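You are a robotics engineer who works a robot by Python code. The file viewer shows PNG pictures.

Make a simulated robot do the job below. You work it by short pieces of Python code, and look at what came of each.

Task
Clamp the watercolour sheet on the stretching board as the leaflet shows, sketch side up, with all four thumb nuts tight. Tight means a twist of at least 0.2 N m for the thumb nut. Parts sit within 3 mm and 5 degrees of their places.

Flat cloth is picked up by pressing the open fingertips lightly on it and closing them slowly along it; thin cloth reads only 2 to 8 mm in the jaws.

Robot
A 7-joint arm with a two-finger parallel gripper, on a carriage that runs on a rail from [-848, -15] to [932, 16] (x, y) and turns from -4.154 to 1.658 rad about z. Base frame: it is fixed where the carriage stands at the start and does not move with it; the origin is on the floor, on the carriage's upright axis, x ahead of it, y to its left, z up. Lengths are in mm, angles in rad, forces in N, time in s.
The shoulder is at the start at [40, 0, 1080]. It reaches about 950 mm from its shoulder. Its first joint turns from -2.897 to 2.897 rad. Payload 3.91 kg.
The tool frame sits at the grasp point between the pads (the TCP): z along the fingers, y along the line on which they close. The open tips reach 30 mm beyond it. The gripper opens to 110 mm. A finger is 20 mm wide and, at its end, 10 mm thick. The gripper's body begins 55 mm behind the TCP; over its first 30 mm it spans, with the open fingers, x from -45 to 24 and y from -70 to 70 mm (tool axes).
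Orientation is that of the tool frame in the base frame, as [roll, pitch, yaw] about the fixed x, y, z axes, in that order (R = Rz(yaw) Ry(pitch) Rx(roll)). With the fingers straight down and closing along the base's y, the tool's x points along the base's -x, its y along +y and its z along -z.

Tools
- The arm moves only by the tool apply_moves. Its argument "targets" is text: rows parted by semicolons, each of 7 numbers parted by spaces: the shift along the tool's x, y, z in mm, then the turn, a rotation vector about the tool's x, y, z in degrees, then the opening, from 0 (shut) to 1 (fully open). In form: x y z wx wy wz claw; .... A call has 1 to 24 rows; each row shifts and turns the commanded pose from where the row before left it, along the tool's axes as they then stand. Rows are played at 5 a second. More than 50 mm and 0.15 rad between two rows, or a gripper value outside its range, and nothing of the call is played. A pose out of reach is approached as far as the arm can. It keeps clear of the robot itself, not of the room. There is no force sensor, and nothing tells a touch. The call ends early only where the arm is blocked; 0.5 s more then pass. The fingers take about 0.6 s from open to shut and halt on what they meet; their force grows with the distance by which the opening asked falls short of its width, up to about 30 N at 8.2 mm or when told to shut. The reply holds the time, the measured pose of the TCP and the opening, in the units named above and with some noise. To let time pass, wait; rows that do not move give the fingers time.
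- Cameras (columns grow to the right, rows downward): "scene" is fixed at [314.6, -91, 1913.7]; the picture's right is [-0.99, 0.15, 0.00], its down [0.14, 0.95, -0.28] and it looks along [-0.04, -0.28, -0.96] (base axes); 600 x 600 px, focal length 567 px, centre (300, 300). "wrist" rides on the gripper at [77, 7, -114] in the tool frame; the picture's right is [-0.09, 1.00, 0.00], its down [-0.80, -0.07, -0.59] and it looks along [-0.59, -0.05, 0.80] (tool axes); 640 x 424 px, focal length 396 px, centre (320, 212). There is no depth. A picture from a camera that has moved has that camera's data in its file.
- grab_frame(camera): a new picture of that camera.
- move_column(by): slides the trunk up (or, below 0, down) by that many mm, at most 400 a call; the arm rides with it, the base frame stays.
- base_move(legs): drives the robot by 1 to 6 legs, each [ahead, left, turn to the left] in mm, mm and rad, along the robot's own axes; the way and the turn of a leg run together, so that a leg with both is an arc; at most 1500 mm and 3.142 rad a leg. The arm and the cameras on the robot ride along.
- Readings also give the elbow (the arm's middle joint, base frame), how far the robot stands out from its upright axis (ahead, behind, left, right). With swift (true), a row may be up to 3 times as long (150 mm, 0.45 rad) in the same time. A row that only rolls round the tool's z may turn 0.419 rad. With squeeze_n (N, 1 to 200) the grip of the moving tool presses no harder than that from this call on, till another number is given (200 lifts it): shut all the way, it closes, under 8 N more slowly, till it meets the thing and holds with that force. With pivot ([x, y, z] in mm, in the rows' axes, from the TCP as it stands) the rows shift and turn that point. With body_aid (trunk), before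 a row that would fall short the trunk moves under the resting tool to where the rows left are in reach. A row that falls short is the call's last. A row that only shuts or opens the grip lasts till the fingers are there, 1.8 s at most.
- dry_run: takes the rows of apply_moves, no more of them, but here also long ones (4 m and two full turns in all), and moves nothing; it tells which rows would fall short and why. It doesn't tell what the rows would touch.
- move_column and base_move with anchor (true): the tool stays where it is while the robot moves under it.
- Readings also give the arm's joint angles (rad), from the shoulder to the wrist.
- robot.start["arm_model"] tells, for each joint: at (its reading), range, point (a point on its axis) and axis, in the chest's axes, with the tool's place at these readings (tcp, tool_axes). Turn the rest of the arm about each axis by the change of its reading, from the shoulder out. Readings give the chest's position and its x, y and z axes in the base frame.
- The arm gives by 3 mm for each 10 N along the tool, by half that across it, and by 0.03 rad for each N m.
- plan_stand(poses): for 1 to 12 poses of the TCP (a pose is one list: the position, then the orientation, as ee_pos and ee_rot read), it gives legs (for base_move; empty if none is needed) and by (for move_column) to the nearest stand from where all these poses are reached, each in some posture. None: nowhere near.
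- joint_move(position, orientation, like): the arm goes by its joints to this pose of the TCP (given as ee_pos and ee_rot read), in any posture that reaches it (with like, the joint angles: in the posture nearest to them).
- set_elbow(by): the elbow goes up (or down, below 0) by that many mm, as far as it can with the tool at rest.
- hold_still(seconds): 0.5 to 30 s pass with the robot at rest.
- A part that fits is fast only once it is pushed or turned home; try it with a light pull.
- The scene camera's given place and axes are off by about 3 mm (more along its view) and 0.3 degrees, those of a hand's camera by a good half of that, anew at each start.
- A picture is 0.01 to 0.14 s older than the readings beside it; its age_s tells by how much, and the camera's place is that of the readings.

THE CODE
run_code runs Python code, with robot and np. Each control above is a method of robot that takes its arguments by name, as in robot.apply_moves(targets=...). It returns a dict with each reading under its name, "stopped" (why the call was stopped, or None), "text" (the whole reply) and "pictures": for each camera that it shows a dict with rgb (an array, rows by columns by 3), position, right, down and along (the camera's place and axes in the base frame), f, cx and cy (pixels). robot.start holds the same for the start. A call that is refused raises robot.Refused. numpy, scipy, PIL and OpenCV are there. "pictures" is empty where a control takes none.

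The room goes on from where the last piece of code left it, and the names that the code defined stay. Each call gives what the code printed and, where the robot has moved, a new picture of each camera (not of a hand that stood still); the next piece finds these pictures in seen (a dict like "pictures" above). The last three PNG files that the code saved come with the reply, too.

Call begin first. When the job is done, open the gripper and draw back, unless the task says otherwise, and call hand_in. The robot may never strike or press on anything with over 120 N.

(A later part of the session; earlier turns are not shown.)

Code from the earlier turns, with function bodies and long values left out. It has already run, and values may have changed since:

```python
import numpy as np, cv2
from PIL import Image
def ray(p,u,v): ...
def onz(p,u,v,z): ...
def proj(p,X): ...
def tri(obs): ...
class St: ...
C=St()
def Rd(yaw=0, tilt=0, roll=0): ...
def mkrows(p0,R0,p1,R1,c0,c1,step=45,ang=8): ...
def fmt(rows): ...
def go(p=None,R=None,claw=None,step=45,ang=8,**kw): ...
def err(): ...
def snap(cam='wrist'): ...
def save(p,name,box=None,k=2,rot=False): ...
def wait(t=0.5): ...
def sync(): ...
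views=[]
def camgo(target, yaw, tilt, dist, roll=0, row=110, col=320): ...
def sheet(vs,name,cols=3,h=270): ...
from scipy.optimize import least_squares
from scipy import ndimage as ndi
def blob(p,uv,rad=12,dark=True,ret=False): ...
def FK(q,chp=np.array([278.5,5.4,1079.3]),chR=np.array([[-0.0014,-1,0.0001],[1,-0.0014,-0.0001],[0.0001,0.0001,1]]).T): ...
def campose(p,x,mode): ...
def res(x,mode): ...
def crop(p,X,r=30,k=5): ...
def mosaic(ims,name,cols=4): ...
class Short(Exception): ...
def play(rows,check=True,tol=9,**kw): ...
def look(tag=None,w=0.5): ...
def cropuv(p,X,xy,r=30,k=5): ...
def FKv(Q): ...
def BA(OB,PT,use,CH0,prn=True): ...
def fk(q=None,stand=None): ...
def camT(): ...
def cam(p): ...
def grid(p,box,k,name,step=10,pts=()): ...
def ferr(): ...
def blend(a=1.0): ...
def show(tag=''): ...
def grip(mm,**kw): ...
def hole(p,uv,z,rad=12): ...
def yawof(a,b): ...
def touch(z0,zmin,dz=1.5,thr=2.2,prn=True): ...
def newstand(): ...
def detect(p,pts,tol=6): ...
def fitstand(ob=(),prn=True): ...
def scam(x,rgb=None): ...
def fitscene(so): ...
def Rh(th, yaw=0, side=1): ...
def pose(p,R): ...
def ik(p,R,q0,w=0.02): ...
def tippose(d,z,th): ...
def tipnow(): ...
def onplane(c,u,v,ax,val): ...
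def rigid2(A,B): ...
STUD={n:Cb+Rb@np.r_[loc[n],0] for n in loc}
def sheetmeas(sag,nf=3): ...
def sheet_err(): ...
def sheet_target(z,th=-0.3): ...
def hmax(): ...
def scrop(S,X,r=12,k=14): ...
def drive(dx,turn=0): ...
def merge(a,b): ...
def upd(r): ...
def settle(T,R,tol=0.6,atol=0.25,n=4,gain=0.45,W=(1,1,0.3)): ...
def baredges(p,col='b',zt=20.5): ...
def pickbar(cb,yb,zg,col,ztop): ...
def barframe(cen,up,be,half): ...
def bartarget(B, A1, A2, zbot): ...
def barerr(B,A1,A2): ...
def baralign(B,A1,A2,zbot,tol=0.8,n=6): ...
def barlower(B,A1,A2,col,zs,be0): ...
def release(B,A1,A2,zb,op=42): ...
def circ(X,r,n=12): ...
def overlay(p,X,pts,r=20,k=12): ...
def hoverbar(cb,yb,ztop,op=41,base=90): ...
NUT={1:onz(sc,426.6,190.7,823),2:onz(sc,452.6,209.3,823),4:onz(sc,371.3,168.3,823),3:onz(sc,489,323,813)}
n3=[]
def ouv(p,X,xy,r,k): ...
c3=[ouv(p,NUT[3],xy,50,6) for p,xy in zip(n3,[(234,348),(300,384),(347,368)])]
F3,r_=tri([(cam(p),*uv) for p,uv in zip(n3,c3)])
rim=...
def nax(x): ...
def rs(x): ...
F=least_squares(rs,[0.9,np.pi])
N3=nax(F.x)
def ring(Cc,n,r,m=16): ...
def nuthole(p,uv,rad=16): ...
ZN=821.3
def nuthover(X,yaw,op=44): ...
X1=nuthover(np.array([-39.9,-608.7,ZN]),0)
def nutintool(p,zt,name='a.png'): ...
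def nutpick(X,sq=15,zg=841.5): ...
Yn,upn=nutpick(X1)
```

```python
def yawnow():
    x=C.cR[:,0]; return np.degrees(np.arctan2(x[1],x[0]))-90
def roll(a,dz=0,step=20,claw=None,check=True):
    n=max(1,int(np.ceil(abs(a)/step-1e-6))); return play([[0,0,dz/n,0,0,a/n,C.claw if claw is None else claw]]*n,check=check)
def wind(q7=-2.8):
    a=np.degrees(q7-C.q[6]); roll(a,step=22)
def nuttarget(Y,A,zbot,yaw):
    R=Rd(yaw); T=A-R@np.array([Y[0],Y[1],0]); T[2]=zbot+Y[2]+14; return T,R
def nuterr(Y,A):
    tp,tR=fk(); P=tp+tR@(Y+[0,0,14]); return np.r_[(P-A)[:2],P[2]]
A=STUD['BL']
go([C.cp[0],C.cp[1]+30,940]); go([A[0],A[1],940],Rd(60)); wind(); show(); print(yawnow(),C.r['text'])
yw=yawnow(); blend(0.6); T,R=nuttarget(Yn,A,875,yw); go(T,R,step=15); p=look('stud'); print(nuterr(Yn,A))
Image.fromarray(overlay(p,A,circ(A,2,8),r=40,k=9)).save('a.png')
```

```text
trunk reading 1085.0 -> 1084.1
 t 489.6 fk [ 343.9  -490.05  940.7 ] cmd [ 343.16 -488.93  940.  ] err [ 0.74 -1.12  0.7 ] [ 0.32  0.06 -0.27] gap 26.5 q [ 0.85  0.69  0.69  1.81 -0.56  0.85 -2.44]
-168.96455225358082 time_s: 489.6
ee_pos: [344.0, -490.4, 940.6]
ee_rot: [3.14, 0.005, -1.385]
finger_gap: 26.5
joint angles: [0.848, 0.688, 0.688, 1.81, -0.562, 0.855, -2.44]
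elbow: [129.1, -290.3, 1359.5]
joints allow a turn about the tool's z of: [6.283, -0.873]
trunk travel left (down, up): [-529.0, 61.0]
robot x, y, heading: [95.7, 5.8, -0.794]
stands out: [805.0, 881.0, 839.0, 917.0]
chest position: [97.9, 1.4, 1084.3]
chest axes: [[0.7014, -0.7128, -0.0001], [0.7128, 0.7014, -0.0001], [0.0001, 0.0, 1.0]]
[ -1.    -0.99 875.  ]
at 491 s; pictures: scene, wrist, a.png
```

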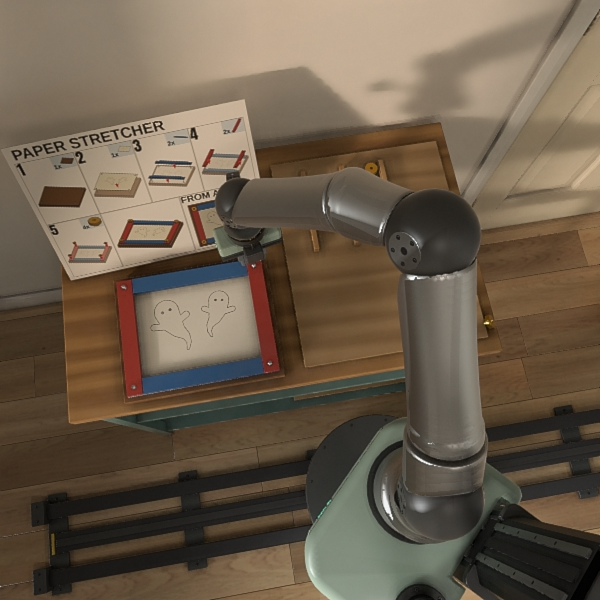

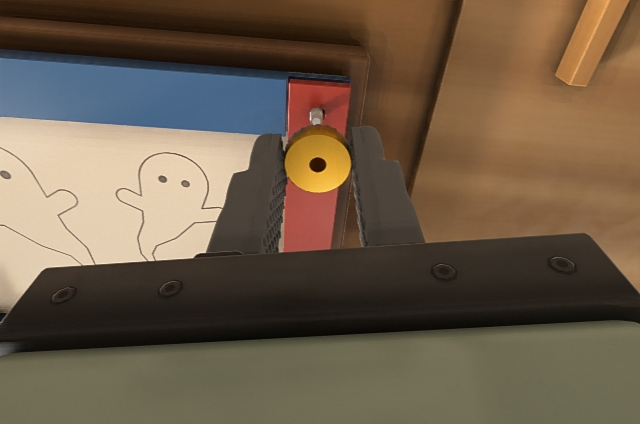

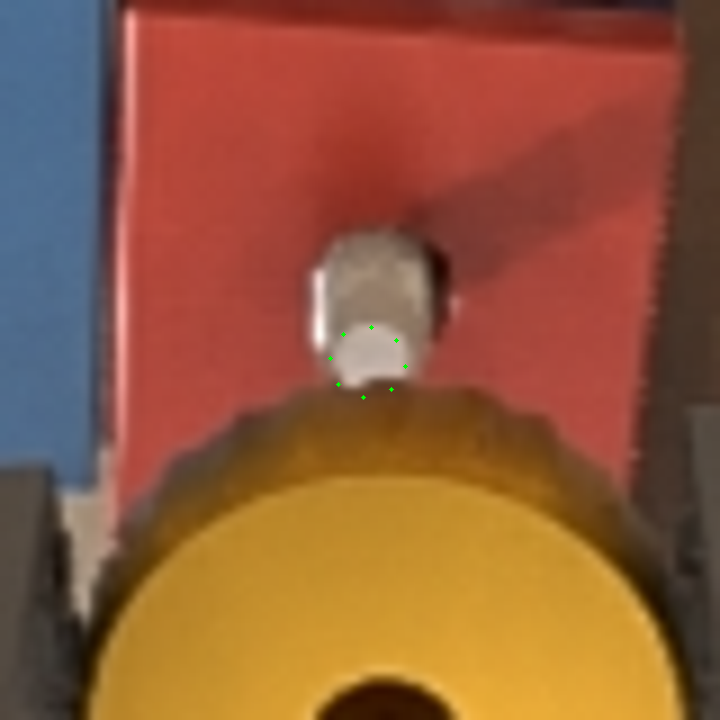

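```python
def nutalign(Y,A,zbot,yw,tol=0.5,n=8):
    T,R=nuttarget(Y,A,zbot,yw)
    for i in range(n):
        e=nuterr(Y,A); print(e,ferr()[1])
        if np.linalg.norm(e[:2])<tol: return True
        blend(0.35); go(T,R)
    return False
blend(0.4); T,R=nuttarget(Yn,A,853,yw); go(T,R,step=10); blend(0.3); T,R=nuttarget(Yn,A,849,yw); go(T,R); nutalign(Yn,A,849,yw)
def nutdown(Y,A,yw,zs,thr=1.8):
    for zb in zs:
        T,R=nuttarget(Y,A,zb,yw); go(T,R); e=nuterr(Y,A); print(zb,e,'ez %.1f'%(e[2]-zb))
        if e[2]-zb>thr: break
    return e
nutdown(Yn,A,yw,[847.5,846,844.5,843,841.5,840])
print(nutintool(look('n'),Yn[2]))
```

```text
[ -0.18   0.29 848.43] [-0.12  0.16  0.07]
847.5 [ -0.19  -0.94 847.09] ez -0.4
846 [ -0.17  -0.87 846.18] ez 0.2
844.5 [ -0.27  -0.82 845.1 ] ez 0.6
843 [ -0.14   0.18 842.65] ez -0.4
841.5 [ -0.73  -0.32 841.41] ez -0.1
840 [  0.69  -0.85 840.45] ez 0.5
[-0.39 -0.05 20.86]
at 496 s; pictures: scene, wrist, a.png
```

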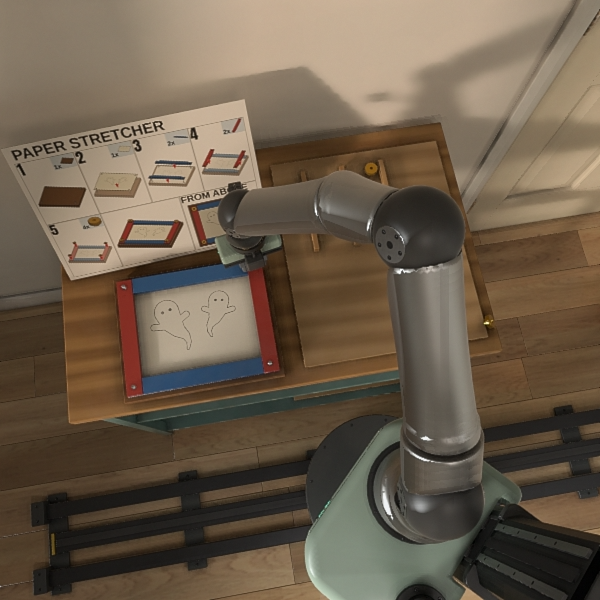

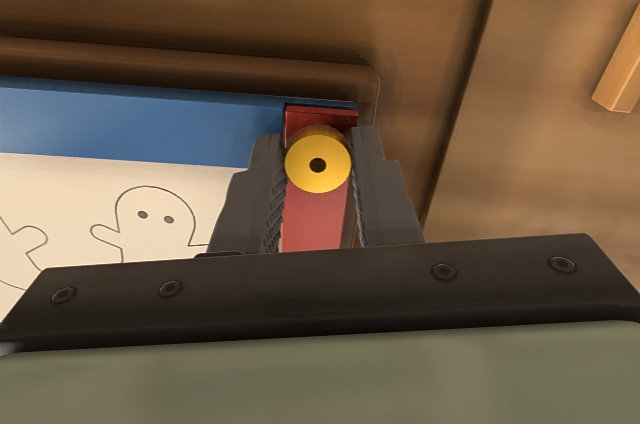

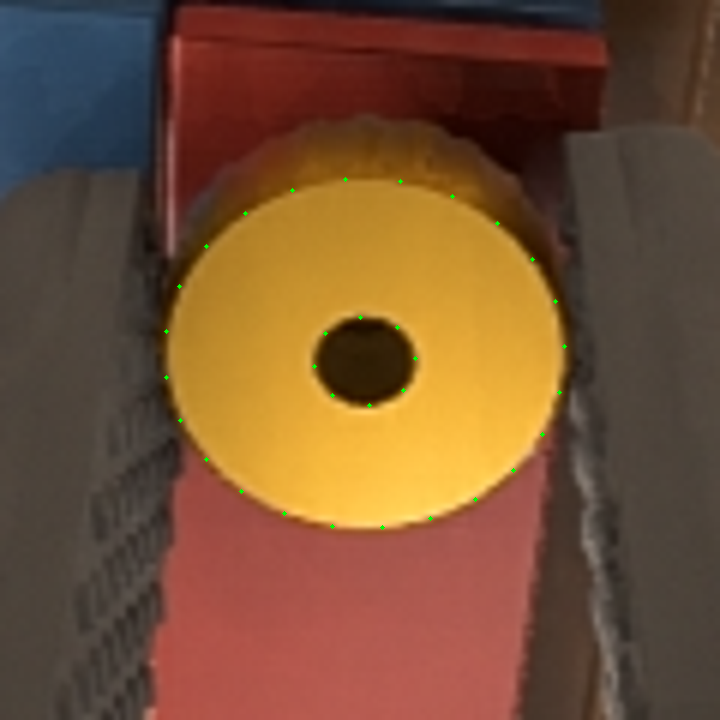

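```python
nutdown(Yn,A,yw,[838.8,837.6,836.4,835.2,834],thr=1.6)
print(nutintool(look('n'),Yn[2]))
```

```text
838.8 [  0.85  -0.37 839.08] ez 0.3
837.6 [ -0.07  -0.32 838.16] ez 0.6
836.4 [  0.71  -0.58 838.59] ez 2.2
[-0.48  0.02 20.86]
at 498 s; pictures: scene, wrist, a.png
```

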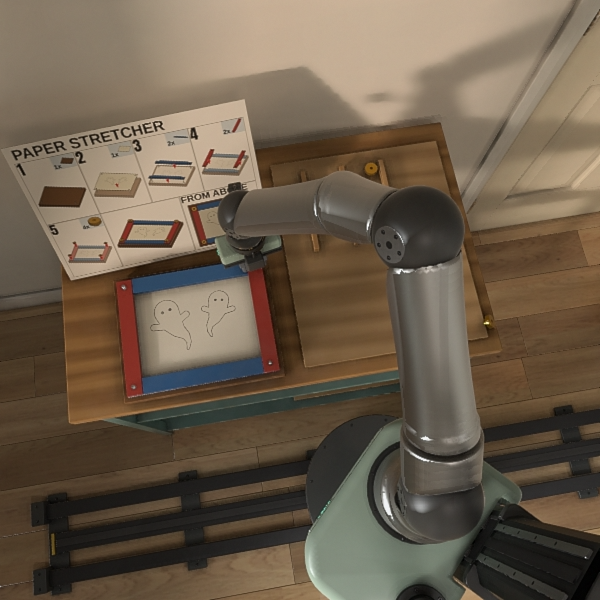

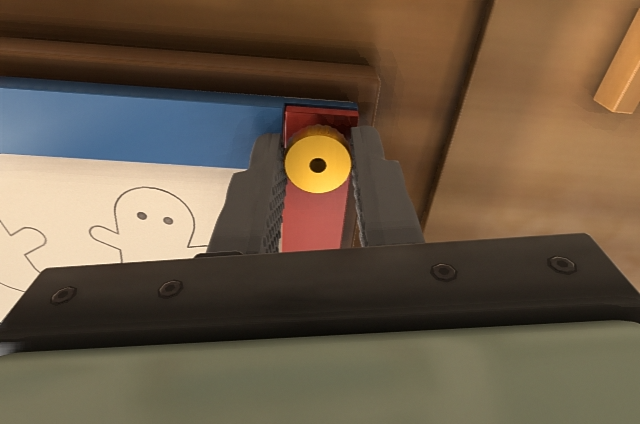

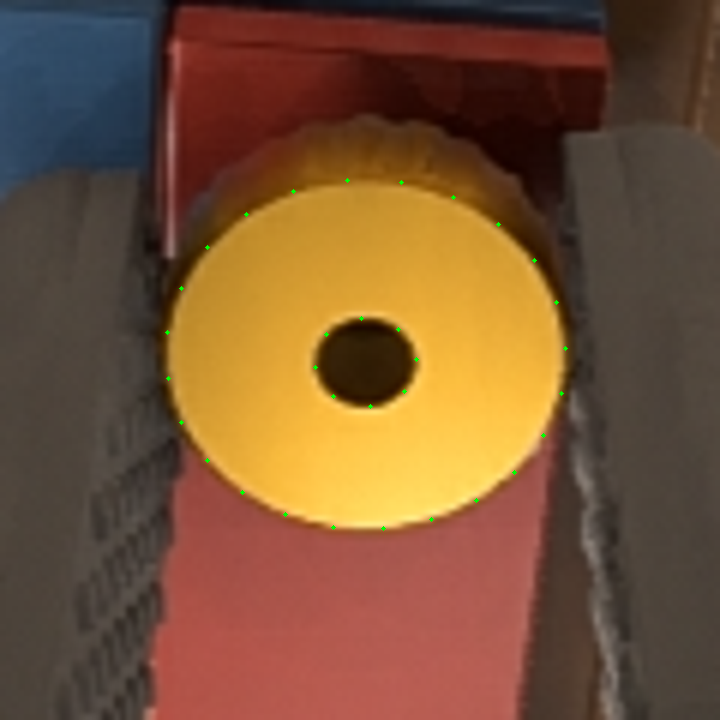

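```python
def nutcrop(p,zt=20.9,r=42,k=4):
    uv=proj(camT(),[0,0,zt+2]); u,v=int(uv[0]),int(uv[1]); return np.array(Image.fromarray(p['rgb'][v-r:v+r,u-r:u+r]).resize((2*r*k,2*r*k),Image.BICUBIC))
def turn(Y,A,n,da=40,press=1.2,zmin=834.5,stoplag=None,ims=None):
    tot=0
    for i in range(n):
        if C.q[6]+np.radians(da)>2.93: print('wrist end'); break
        e=nuterr(Y,A); zb=max(zmin,min(C.cp[2]-Y[2]-14,e[2]-press)); T,R=nuttarget(Y,A,zb,yawnow()-da)
        m=max(1,int(np.ceil(da/8))); go(T,R,ang=8); tot+=da
        e=nuterr(Y,A); w=ferr()[1]; p=look('n',w=0); 
        if ims is not None: ims.append(nutcrop(p,Y[2]))
        print(tot,'zcmd %.1f'%zb,e,'lag %.2f'%w[2],w[:2],'gap',C.gap,'q7',C.q[6],nutintool(p,Y[2],None)[:2])
        if stoplag and w[2]>stoplag: break
    return tot
T,R=nuttarget(Yn,A,837.2,yw); go(T,R)
ims=[]; turn(Yn,A,9,ims=ims,stoplag=1.0); mosaic(ims,'a.png',cols=4)
```

```text
40 zcmd 837.2 [  0.83  -0.59 838.39] lag -0.02 [0.15 0.01] gap 26.2 q7 -1.808 [-0.65  0.05]
80 zcmd 837.2 [ -0.34  -0.97 838.52] lag -0.27 [-0.08  0.06] gap 26.2 q7 -1.248 [-0.7  -0.03]
120 zcmd 837.2 [ -0.98  -1.33 838.09] lag -0.13 [0.07 0.08] gap 26.2 q7 -0.707 [-1.02  0.01]
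160 zcmd 836.9 [ -0.21   0.04 837.66] lag -0.25 [-0.    0.14] gap 26.2 q7 -0.159 [-1.69 -0.12]
200 zcmd 836.5 [  1.05  -0.7  837.89] lag 0.12 [0.1  0.12] gap 26.2 q7 0.382 [-0.71 -0.1 ]
240 zcmd 836.5 [  1.09  -0.71 837.85] lag 0.10 [-0.03 -0.3 ] gap 26.2 q7 0.927 [-0.77 -0.06]
280 zcmd 836.5 [  0.05  -0.76 837.51] lag -0.18 [-0.18 -0.27] gap 26.2 q7 1.496 [-0.75 -0.06]
320 zcmd 836.3 [  0.58  -0.61 837.69] lag -0.13 [-0.37 -0.25] gap 26.2 q7 2.082 [-0.75 -0.07]
360 zcmd 836.3 [ -0.02  -0.62 837.03] lag -0.29 [-0.26 -0.03] gap 26.2 q7 2.695 [-0.8 -0.1]
at 510 s; pictures: scene, wrist, a.png
```

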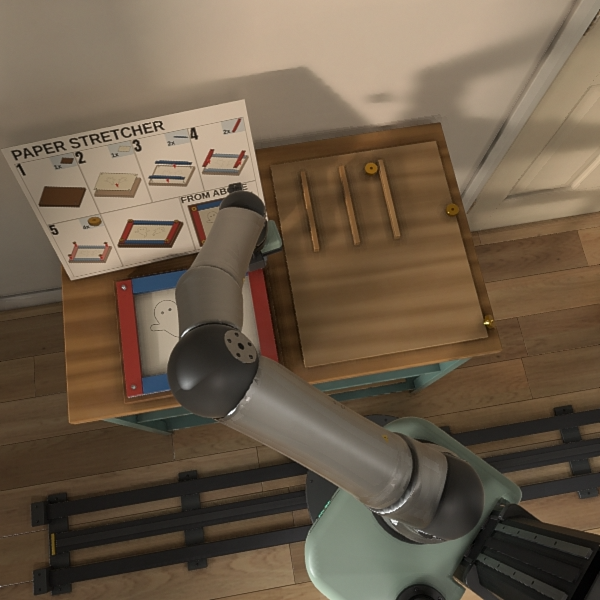

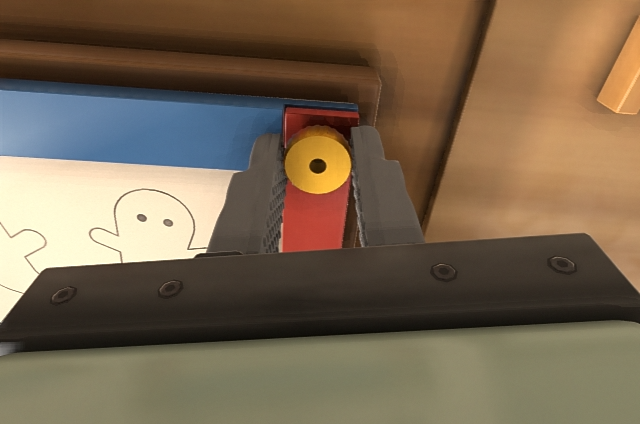

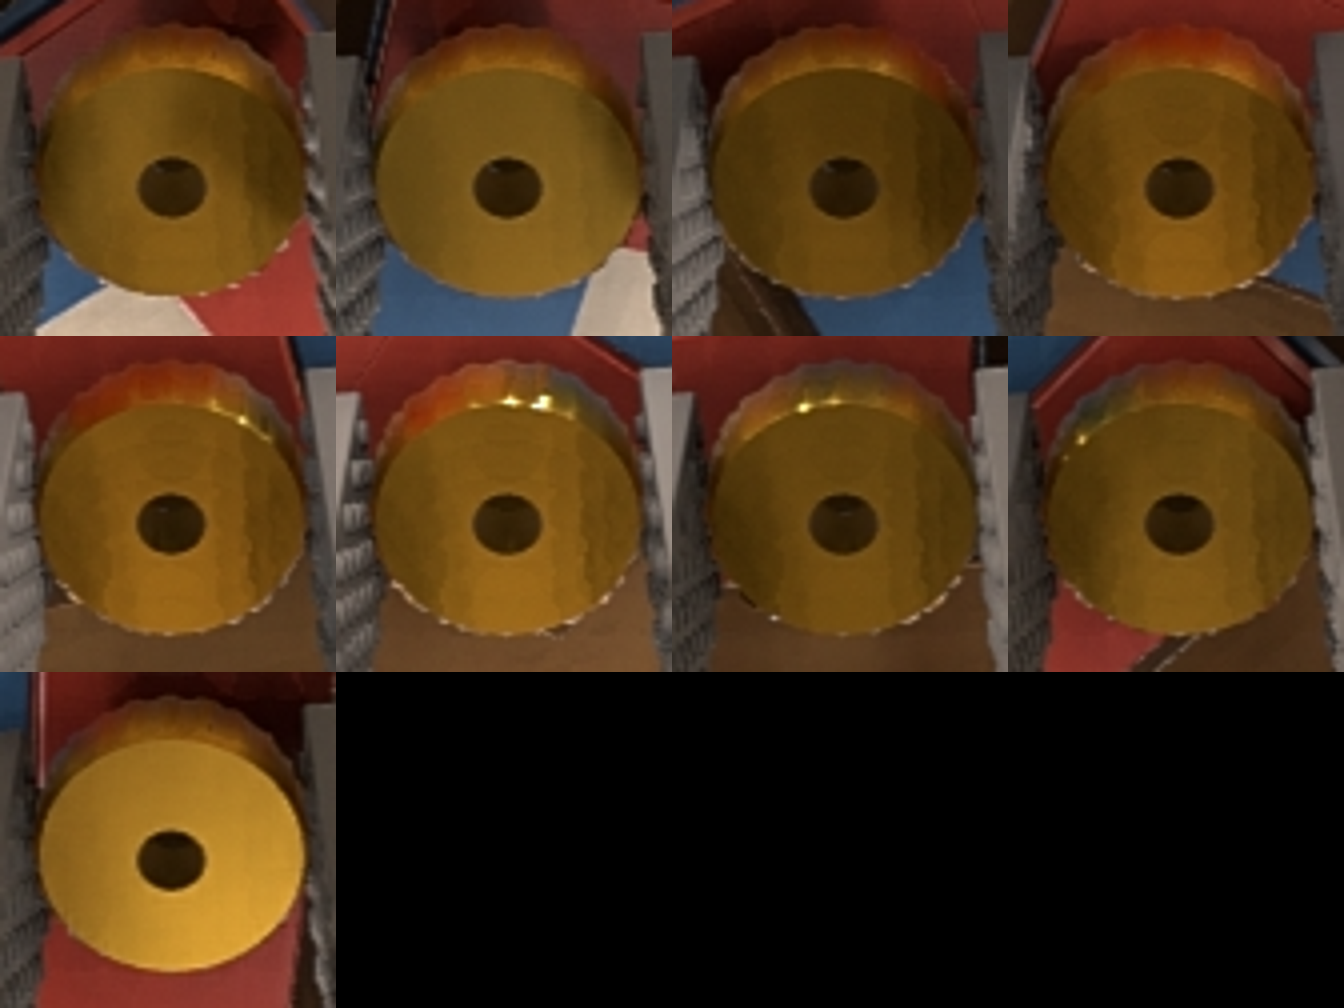

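```python
def regrip(Y,A,zb,back=330,sq=15):
    T,R=nuttarget(Y,A,zb,yawnow()); go(T,R); grip(46); go(C.cp+[0,0,4])
    roll(-back,step=20); blend(0.5); Y0=np.array([0,0,Y[2]]); T,R=nuttarget(Y0,A,zb,yawnow()); go(T,R); 
    for i in range(4):
        e=nuterr(Y0,A)
        if np.linalg.norm(e[:2])<0.7: break
        blend(0.35); go(T,R)
    grip(0,squeeze_n=sq); wait(); e=nuterr(Y0,A); print('regrip',e,'gap',C.gap,'q7',C.q[6],ferr()[1],nutintool(look('n',w=0),Y[2],None))
    return Y0
Y=regrip(Yn,A,837.3,back=360)
ims=[]; turn(Y,A,9,ims=ims,stoplag=0.6,press=0.8); mosaic(ims,'a.png',cols=4)
```

```text
regrip [  0.15   0.24 837.14] gap 26.5 q7 -2.368 [-0.02 -0.08  0.12] [-0.09 -0.06 20.86]
40 zcmd 836.3 [  0.99  -0.02 836.87] lag 0.10 [-0.09 -0.12] gap 26.5 q7 -1.798 [-0.11 -0.03]
80 zcmd 836.1 [  1.19   0.41 836.41] lag 0.06 [ 0.01 -0.15] gap 26.5 q7 -1.244 [-0.32 -0.06]
120 zcmd 835.6 [  0.16  -0.75 836.93] lag -0.01 [-0.14 -0.16] gap 26.5 q7 -0.7 [-0.53 -0.08]
160 zcmd 835.6 [  0.61  -1.22 836.8 ] lag -0.38 [-0.52 -0.16] gap 26.5 q7 -0.152 [-0.54 -0.1 ]
200 zcmd 835.6 [ -0.3   -0.84 835.99] lag -0.29 [-0.16 -0.08] gap 26.5 q7 0.386 [-0.43 -0.06]
240 zcmd 835.2 [ -0.82  -1.07 836.2 ] lag -0.05 [-0.21  0.05] gap 26.5 q7 0.935 [-0.45 -0.06]
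280 zcmd 835.2 [ -0.39  -0.71 836.5 ] lag -0.13 [-0.19  0.08] gap 26.5 q7 1.503 [-0.4  -0.06]
320 zcmd 835.2 [  0.81  -0.84 836.47] lag -0.03 [0.02 0.2 ] gap 26.5 q7 2.091 [-0.41 -0.08]
trunk reading 1084.3 -> 1083.7
360 zcmd 835.2 [ -0.56  -0.52 836.4 ] lag -0.29 [-0.14 -0.03] gap 26.5 q7 2.684 [-0.44 -0.09]
at 530 s; pictures: scene, wrist, a.png
```

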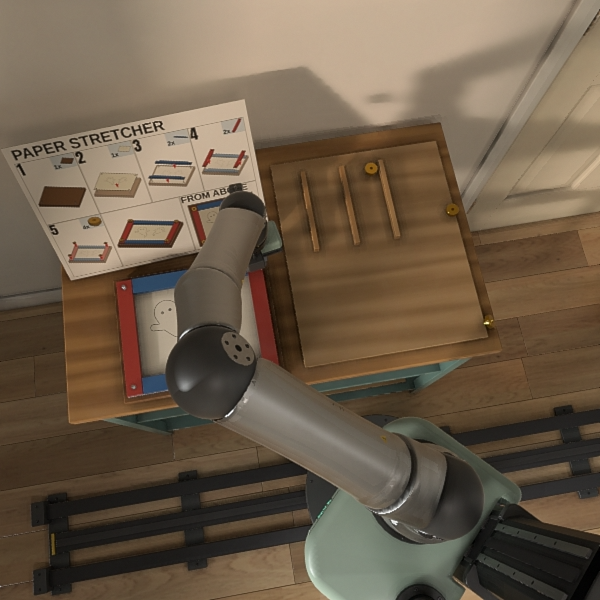

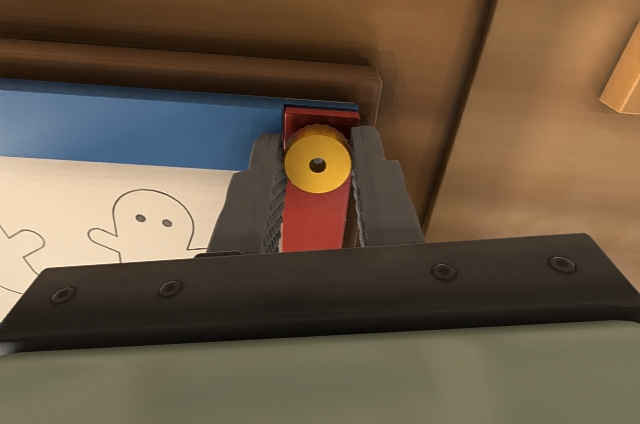

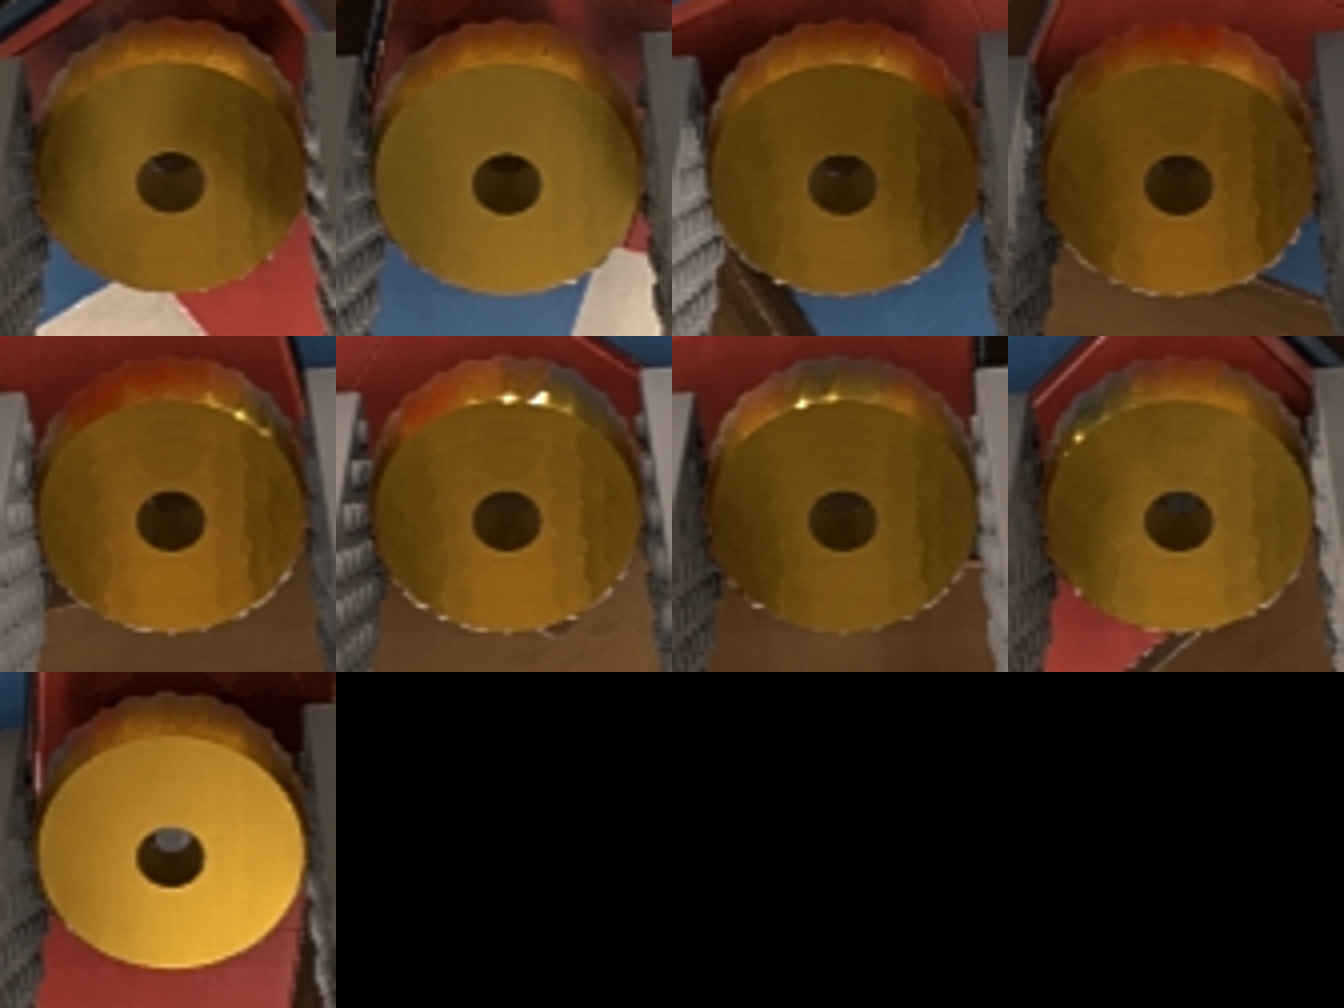

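```python
Y=regrip(Y,A,836.3,back=360)
ims=[]; turn(Y,A,16,da=20,ims=ims,stoplag=0.55,press=0.3); mosaic(ims,'a.png',cols=4)
```

```text
regrip [  0.32  -0.03 836.64] gap 26.4 q7 -2.379 [ 0.12 -0.11  0.01] [-1.1  -0.16 20.86]
20 zcmd 836.3 [  0.07  -0.5  836.74] lag -0.17 [0.1  0.05] gap 26.4 q7 -2.089 [-1.07 -0.11]
40 zcmd 836.3 [  0.12  -0.55 836.74] lag 0.04 [ 0.13 -0.04] gap 26.4 q7 -1.812 [-1.09 -0.05]
60 zcmd 836.3 [  0.25  -0.61 836.56] lag 0.06 [ 0.13 -0.1 ] gap 26.4 q7 -1.534 [-1.07 -0.1 ]
80 zcmd 836.3 [  0.55  -0.61 837.16] lag -0.52 [ 0.03 -0.25] gap 26.4 q7 -1.251 [-1.09 -0.12]
100 zcmd 836.3 [ -0.1   -0.03 836.43] lag -0.66 [0.05 0.16] gap 26.4 q7 -0.97 [-1.03 -0.12]
120 zcmd 836.1 [  0.58  -0.59 836.49] lag -0.46 [0.02 0.07] gap 26.4 q7 -0.702 [-1.22 -0.07]
140 zcmd 836.1 [ -0.12  -0.4  836.36] lag 0.00 [0.11 0.14] gap 26.4 q7 -0.438 [-1.09 -0.06]
160 zcmd 836.1 [  0.64  -0.28 836.02] lag -0.44 [ 0.12 -0.01] gap 26.4 q7 -0.162 [-1.12 -0.05]
180 zcmd 835.7 [ -0.54  -0.16 836.  ] lag -0.21 [0.13 0.01] gap 26.4 q7 0.105 [-1.03 -0.03]
200 zcmd 835.7 [  0.14  -0.34 836.26] lag -0.07 [ 0.06 -0.09] gap 26.4 q7 0.375 [-1.03 -0.03]
220 zcmd 835.7 [ -0.21  -0.53 835.93] lag -0.05 [ 0.06 -0.11] gap 26.4 q7 0.648 [-1.04 -0.02]
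240 zcmd 835.6 [ -0.64  -0.6  835.65] lag -0.52 [0.09 0.21] gap 26.4 q7 0.937 [-1.06 -0.12]
260 zcmd 835.3 [  0.01  -0.49 835.86] lag -0.27 [-0.16  0.03] gap 26.6 q7 1.213 [-1.02 -0.05]
280 zcmd 835.3 [  0.71  -0.75 836.18] lag -0.34 [-0.26 -0.06] gap 26.4 q7 1.499 [-1.   -0.05]
trunk reading 1083.7 -> 1083.2
300 zcmd 835.3 [ -0.42  -0.78 835.23] lag -0.61 [-0.18  0.02] gap 26.4 q7 1.777 [-0.99 -0.09]
320 zcmd 834.9 [  0.79  -0.98 836.01] lag -0.44 [-0.3  -0.26] gap 26.4 q7 2.07 [-0.99 -0.08]
at 554 s; pictures: scene, wrist, a.png
```

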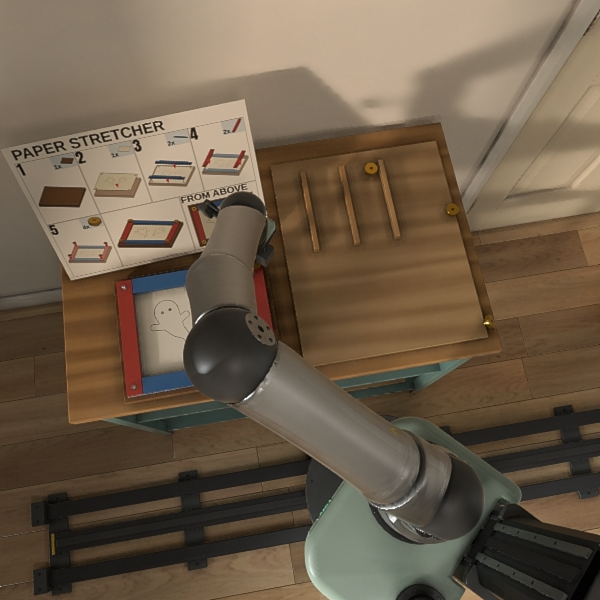

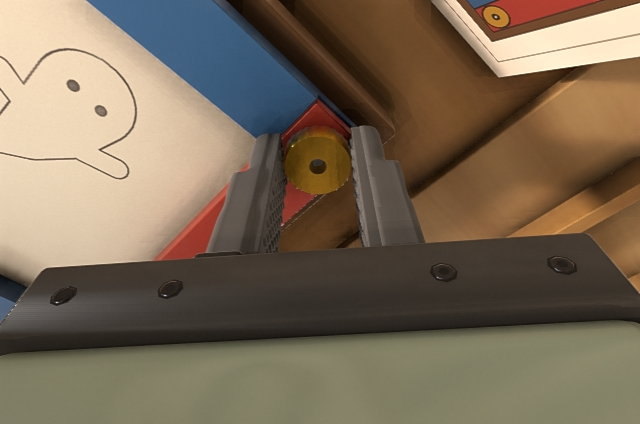

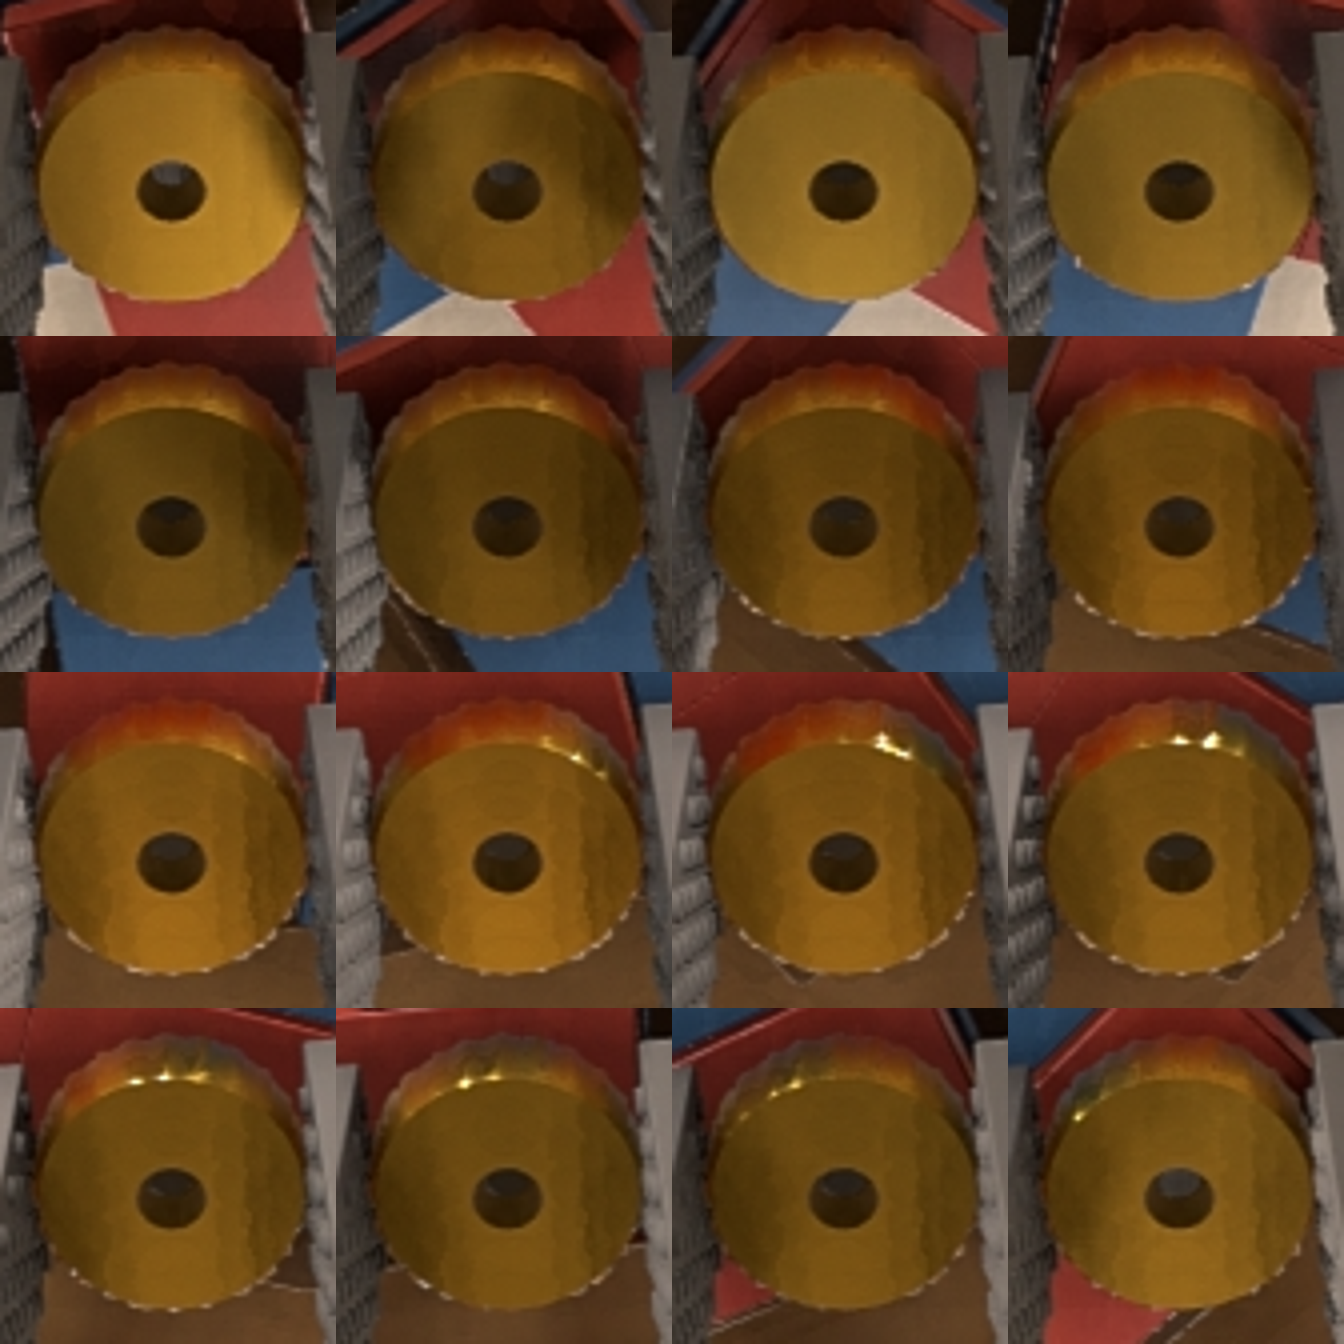

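```python
def knurl(p,zt=20.9,N=24,dbg=False):
    c=camT(); Y=nutintool(p,zt,None); a=p['rgb'].astype(float)
    th=np.radians(np.arange(-52.5,52.6,1.0)); rr=np.arange(11.6,14.6,0.1)
    P=np.stack([Y[0]+rr[None]*np.cos(th)[:,None],Y[1]+rr[None]*np.sin(th)[:,None],np.full((len(th),len(rr)),zt+9.0)],-1)
    d=P-c['position']; w=d@c['along']; u=320+396.3*(d@c['right'])/w-0.5; v=212+396.3*(d@c['down'])/w-0.5
    S=np.stack([ndi.map_coordinates(a[...,k],[v,u],order=3) for k in range(3)],-1)
    if dbg: return S
    g=np.linalg.norm(np.diff(ndi.gaussian_filter1d(S,1.5,axis=1),axis=1),axis=2)**3; re=(g*(rr[1:]-0.05)).sum(1)/g.sum(1)
    re=re-ndi.uniform_filter1d(re,15,mode='nearest'); z=(re*np.exp(-1j*N*th)*np.hanning(len(th))).sum()/np.hanning(len(th)).sum()*2
    return -np.degrees(np.angle(z))/N,abs(z)
for p in views[-17:]: print('%.1f %.2f'%knurl(p),end=' | ')
S=np.hstack([knurl(p,dbg=True) for p in views[-17:]]); save(np.clip(S*1.6,0,255).astype(np.uint8),'a.png',k=3)
```

```text
4.0 0.19 | 3.3 0.17 | 3.3 0.15 | 3.3 0.18 | 3.2 0.17 | 3.1 0.16 | 2.7 0.17 | 2.8 0.17 | 5.7 0.06 | 4.8 0.13 | 2.7 0.10 | 2.6 0.12 | 2.7 0.14 | 1.8 0.15 | 1.6 0.13 | 2.0 0.15 | 1.0 0.15 |
at 554 s; pictures: a.png
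```

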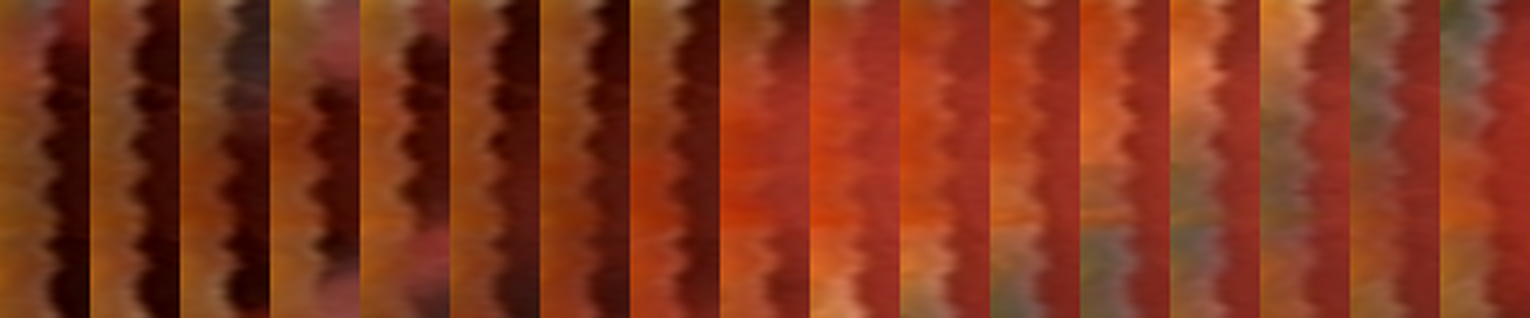

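```python
def wrap15(x): return (x+10.5)%15-10.5
def turn(Y,A,n,da=20,press=0.5,zmin=834.3,ims=None,stopslip=2):
    tot=0; ph,_=knurl(look('n',w=0),Y[2]); ns=0
    for i in range(n):
        if C.q[6]+np.radians(da)>2.85: print('wrist end'); break
        e=nuterr(Y,A); zb=max(zmin,min(C.cp[2]-Y[2]-14,e[2]-press)); T,R=nuttarget(Y,A,zb,yawnow()-da)
        go(T,R,ang=7); tot+=da
        e=nuterr(Y,A); w=ferr()[1]; p=look('n',w=0); ph2,am=knurl(p,Y[2]); d=wrap15(ph2-ph); ph=ph2
        if ims is not None: ims.append(np.clip(knurl(p,Y[2],dbg=True)*1.6,0,255).astype(np.uint8))
        print(tot,'zcmd %.1f'%zb,e,'lag %.2f'%w[2],'gap',C.gap,'q7',C.q[6],'phase %.1f d %.1f amp %.2f'%(ph,d,am))
        ns=ns+1 if d<-3 else 0
        if ns>=stopslip: print('slipping'); return True
    return False
Y=regrip(Y,A,835.8,back=320)
ims=[]; turn(Y,A,17,da=20,ims=ims); save(np.hstack(ims),'a.png',k=3)
```

```text
regrip [ -0.14   0.64 834.92] gap 25.8 q7 -2.372 [ 0.03  0.21 -0.34] [-0.42 -0.03 20.86]
20 zcmd 834.4 [  0.7   -0.62 835.39] lag -0.01 gap 25.8 q7 -2.093 phase -6.3 d 0.2 amp 0.14
40 zcmd 834.4 [  0.14  -0.24 835.72] lag -0.29 gap 25.8 q7 -1.812 phase -6.4 d -0.2 amp 0.14
60 zcmd 834.4 [  1.03  -0.27 835.72] lag -0.06 gap 25.8 q7 -1.534 phase -6.6 d -0.2 amp 0.12
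80 zcmd 834.4 [  1.08   0.57 835.08] lag -0.24 gap 25.8 q7 -1.258 phase -6.4 d 0.1 amp 0.13
100 zcmd 834.4 [ -0.53  -0.33 834.77] lag -0.09 gap 25.8 q7 -0.99 phase -6.7 d -0.3 amp 0.13
120 zcmd 834.3 [  1.26  -0.42 835.43] lag -0.47 gap 25.8 q7 -0.712 phase 2.6 d -5.6 amp 0.17
140 zcmd 834.3 [  0.12  -0.91 835.4 ] lag -0.05 gap 25.8 q7 -0.449 phase 7.4 d -10.3 amp 0.07
slipping
at 568 s; pictures: scene, wrist, a.png
```

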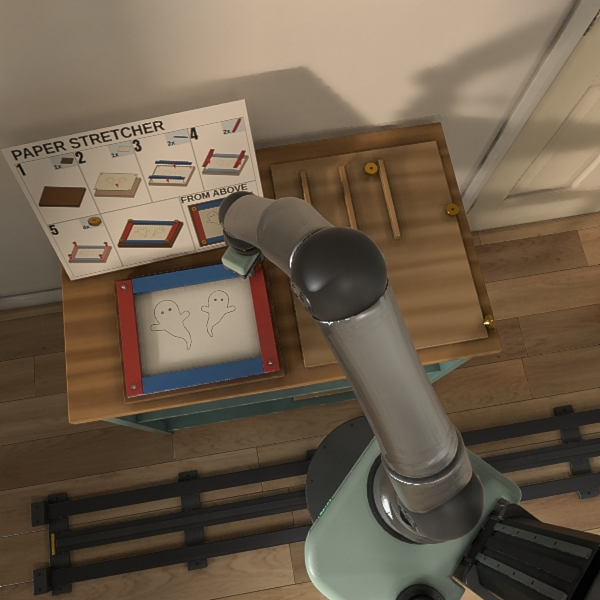

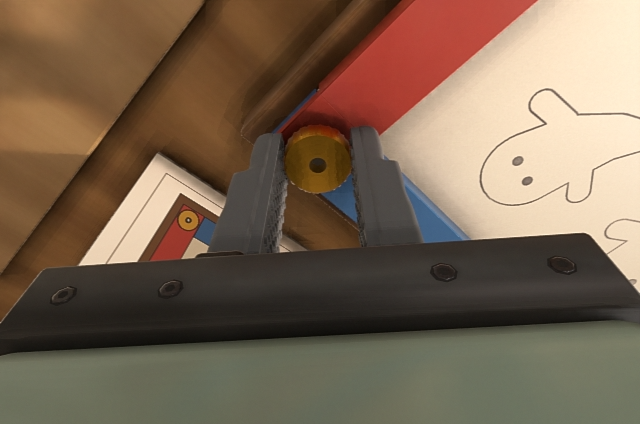

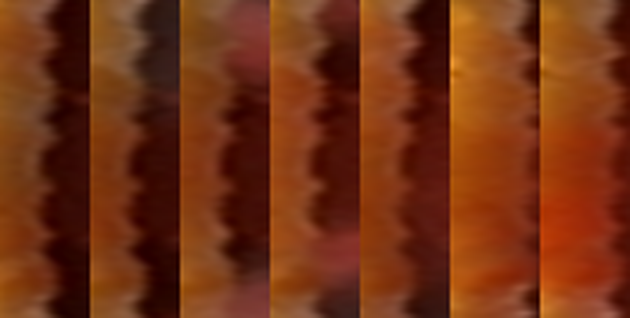

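```python
def knurl(p,zt=20.9,N=24,dbg=False,x0=-0.4):
    c=camT(); Y=np.array([x0,-0.05]); a=p['rgb'].astype(float)
    th=np.radians(np.arange(-52.5,52.6,1.0)); rr=np.arange(11.4,14.8,0.1)
    P=np.stack([Y[0]+rr[None]*np.cos(th)[:,None],Y[1]+rr[None]*np.sin(th)[:,None],np.full((len(th),len(rr)),zt+9.0)],-1)
    d=P-c['position']; w=d@c['along']; u=320+396.3*(d@c['right'])/w-0.5; v=212+396.3*(d@c['down'])/w-0.5
    S=np.stack([ndi.map_coordinates(a[...,k],[v,u],order=3) for k in range(3)],-1)
    if dbg: return S
    g=np.linalg.norm(np.diff(ndi.gaussian_filter1d(S,1.5,axis=1),axis=1),axis=2)**3; re=(g*(rr[1:]-0.05)).sum(1)/g.sum(1)
    re=re-ndi.uniform_filter1d(re,15,mode='nearest'); z=(re*np.exp(-1j*N*th)*np.hanning(len(th))).sum()/np.hanning(len(th)).sum()*2
    return -np.degrees(np.angle(z))/N,abs(z)
for p in views[-8:]: print('%.1f %.2f'%knurl(p),end=' | ')
print()
ims=[]; turn(Y,A,11,da=20,ims=ims); save(np.hstack(ims),'a.png',k=3)
```

```text
-6.4 0.14 | -6.4 0.14 | -6.5 0.13 | -6.7 0.12 | -6.5 0.13 | -6.6 0.12 | -6.9 0.10 | -6.8 0.12 | 
20 zcmd 834.3 [ -0.04  -0.16 834.66] lag 0.05 gap 25.8 q7 -0.18 phase -3.6 d 3.5 amp 0.07
40 zcmd 834.3 [  0.54  -0.56 835.31] lag -0.02 gap 25.7 q7 0.091 phase -5.9 d -2.3 amp 0.15
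60 zcmd 834.3 [  0.53  -1.1  835.37] lag -0.03 gap 25.7 q7 0.363 phase 7.5 d -1.7 amp 0.12
80 zcmd 834.3 [ -0.34  -0.84 834.79] lag -0.32 gap 25.7 q7 0.642 phase -7.5 d 0.1 amp 0.04
100 zcmd 834.3 [  0.29  -1.01 834.8 ] lag -0.16 gap 25.7 q7 0.92 phase 7.4 d -0.2 amp 0.10
120 zcmd 834.3 [  0.42  -0.32 834.93] lag -0.53 gap 25.7 q7 1.208 phase 7.2 d -0.2 amp 0.09
140 zcmd 834.3 [  0.17  -0.65 834.97] lag -0.14 gap 25.7 q7 1.473 phase -7.2 d 0.7 amp 0.09
160 zcmd 834.3 [  0.7   -0.26 834.76] lag -0.33 gap 25.7 q7 1.768 phase 7.4 d -0.4 amp 0.11
180 zcmd 834.3 [  0.32  -0.24 834.4 ] lag -0.48 gap 25.7 q7 2.068 phase -7.1 d 0.4 amp 0.07
200 zcmd 834.3 [  0.05  -0.88 835.08] lag -0.16 gap 25.7 q7 2.367 phase 7.5 d -0.4 amp 0.10
220 zcmd 834.3 [ -0.26  -0.4  834.24] lag -0.49 gap 25.7 q7 2.681 phase -7.2 d 0.3 amp 0.12
at 578 s; pictures: scene, wrist, a.png
```

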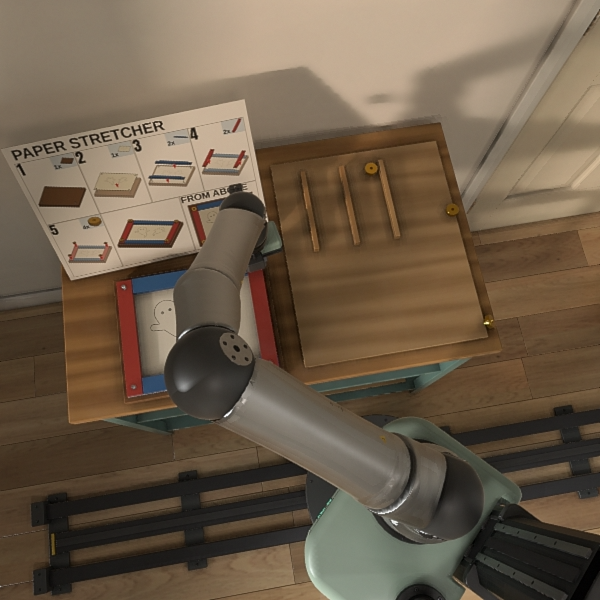

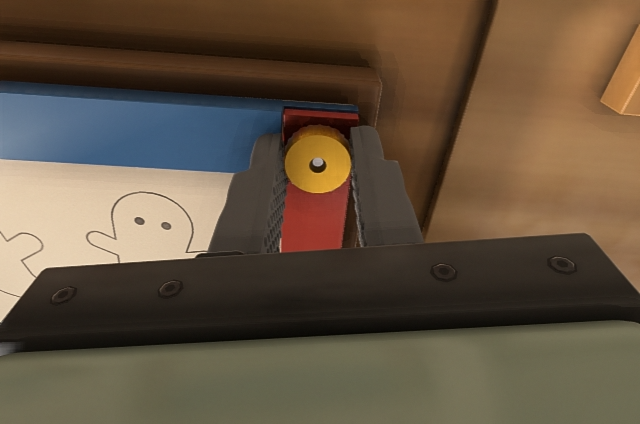

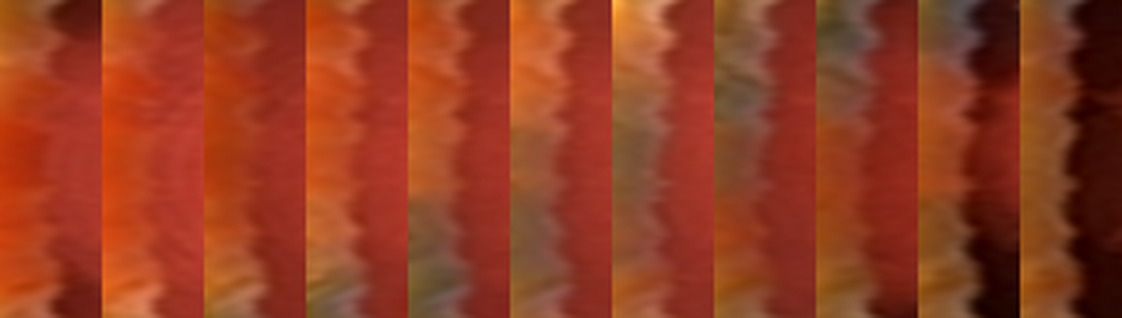

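```python
grip(46); go(C.cp+[0,0,50],step=15); roll(-180); go(C.cp+[0,0,20],claw=1)
def sideview(X,yaw,tilt=-42,dist=215,row=150):
    T,R=camgo(X,yaw,tilt,dist,row=row); print(T); go(T+[0,0,30],R); go(T,R); return look('side')
p=sideview(STUD['BL']-[0,0,6],45)
X=STUD['BL'].copy()
def nutrings(X,ztop): 
    f=lambda z,r,n:circ([X[0],X[1],z],r,n)
    return f(ztop,13,24)+f(ztop-9,13,24)+f(ztop-14,8,16)
Image.fromarray(np.hstack([overlay(p,X-[0,0,6],[],r=40,k=9),overlay(p,X-[0,0,6],nutrings(X,848.6),r=40,k=9)])).save('a.png')
```

```text
[ 297.26 -439.23  882.7 ]
trunk reading 1083.2 -> 1082.8
at 586 s; pictures: scene, wrist, a.png
```

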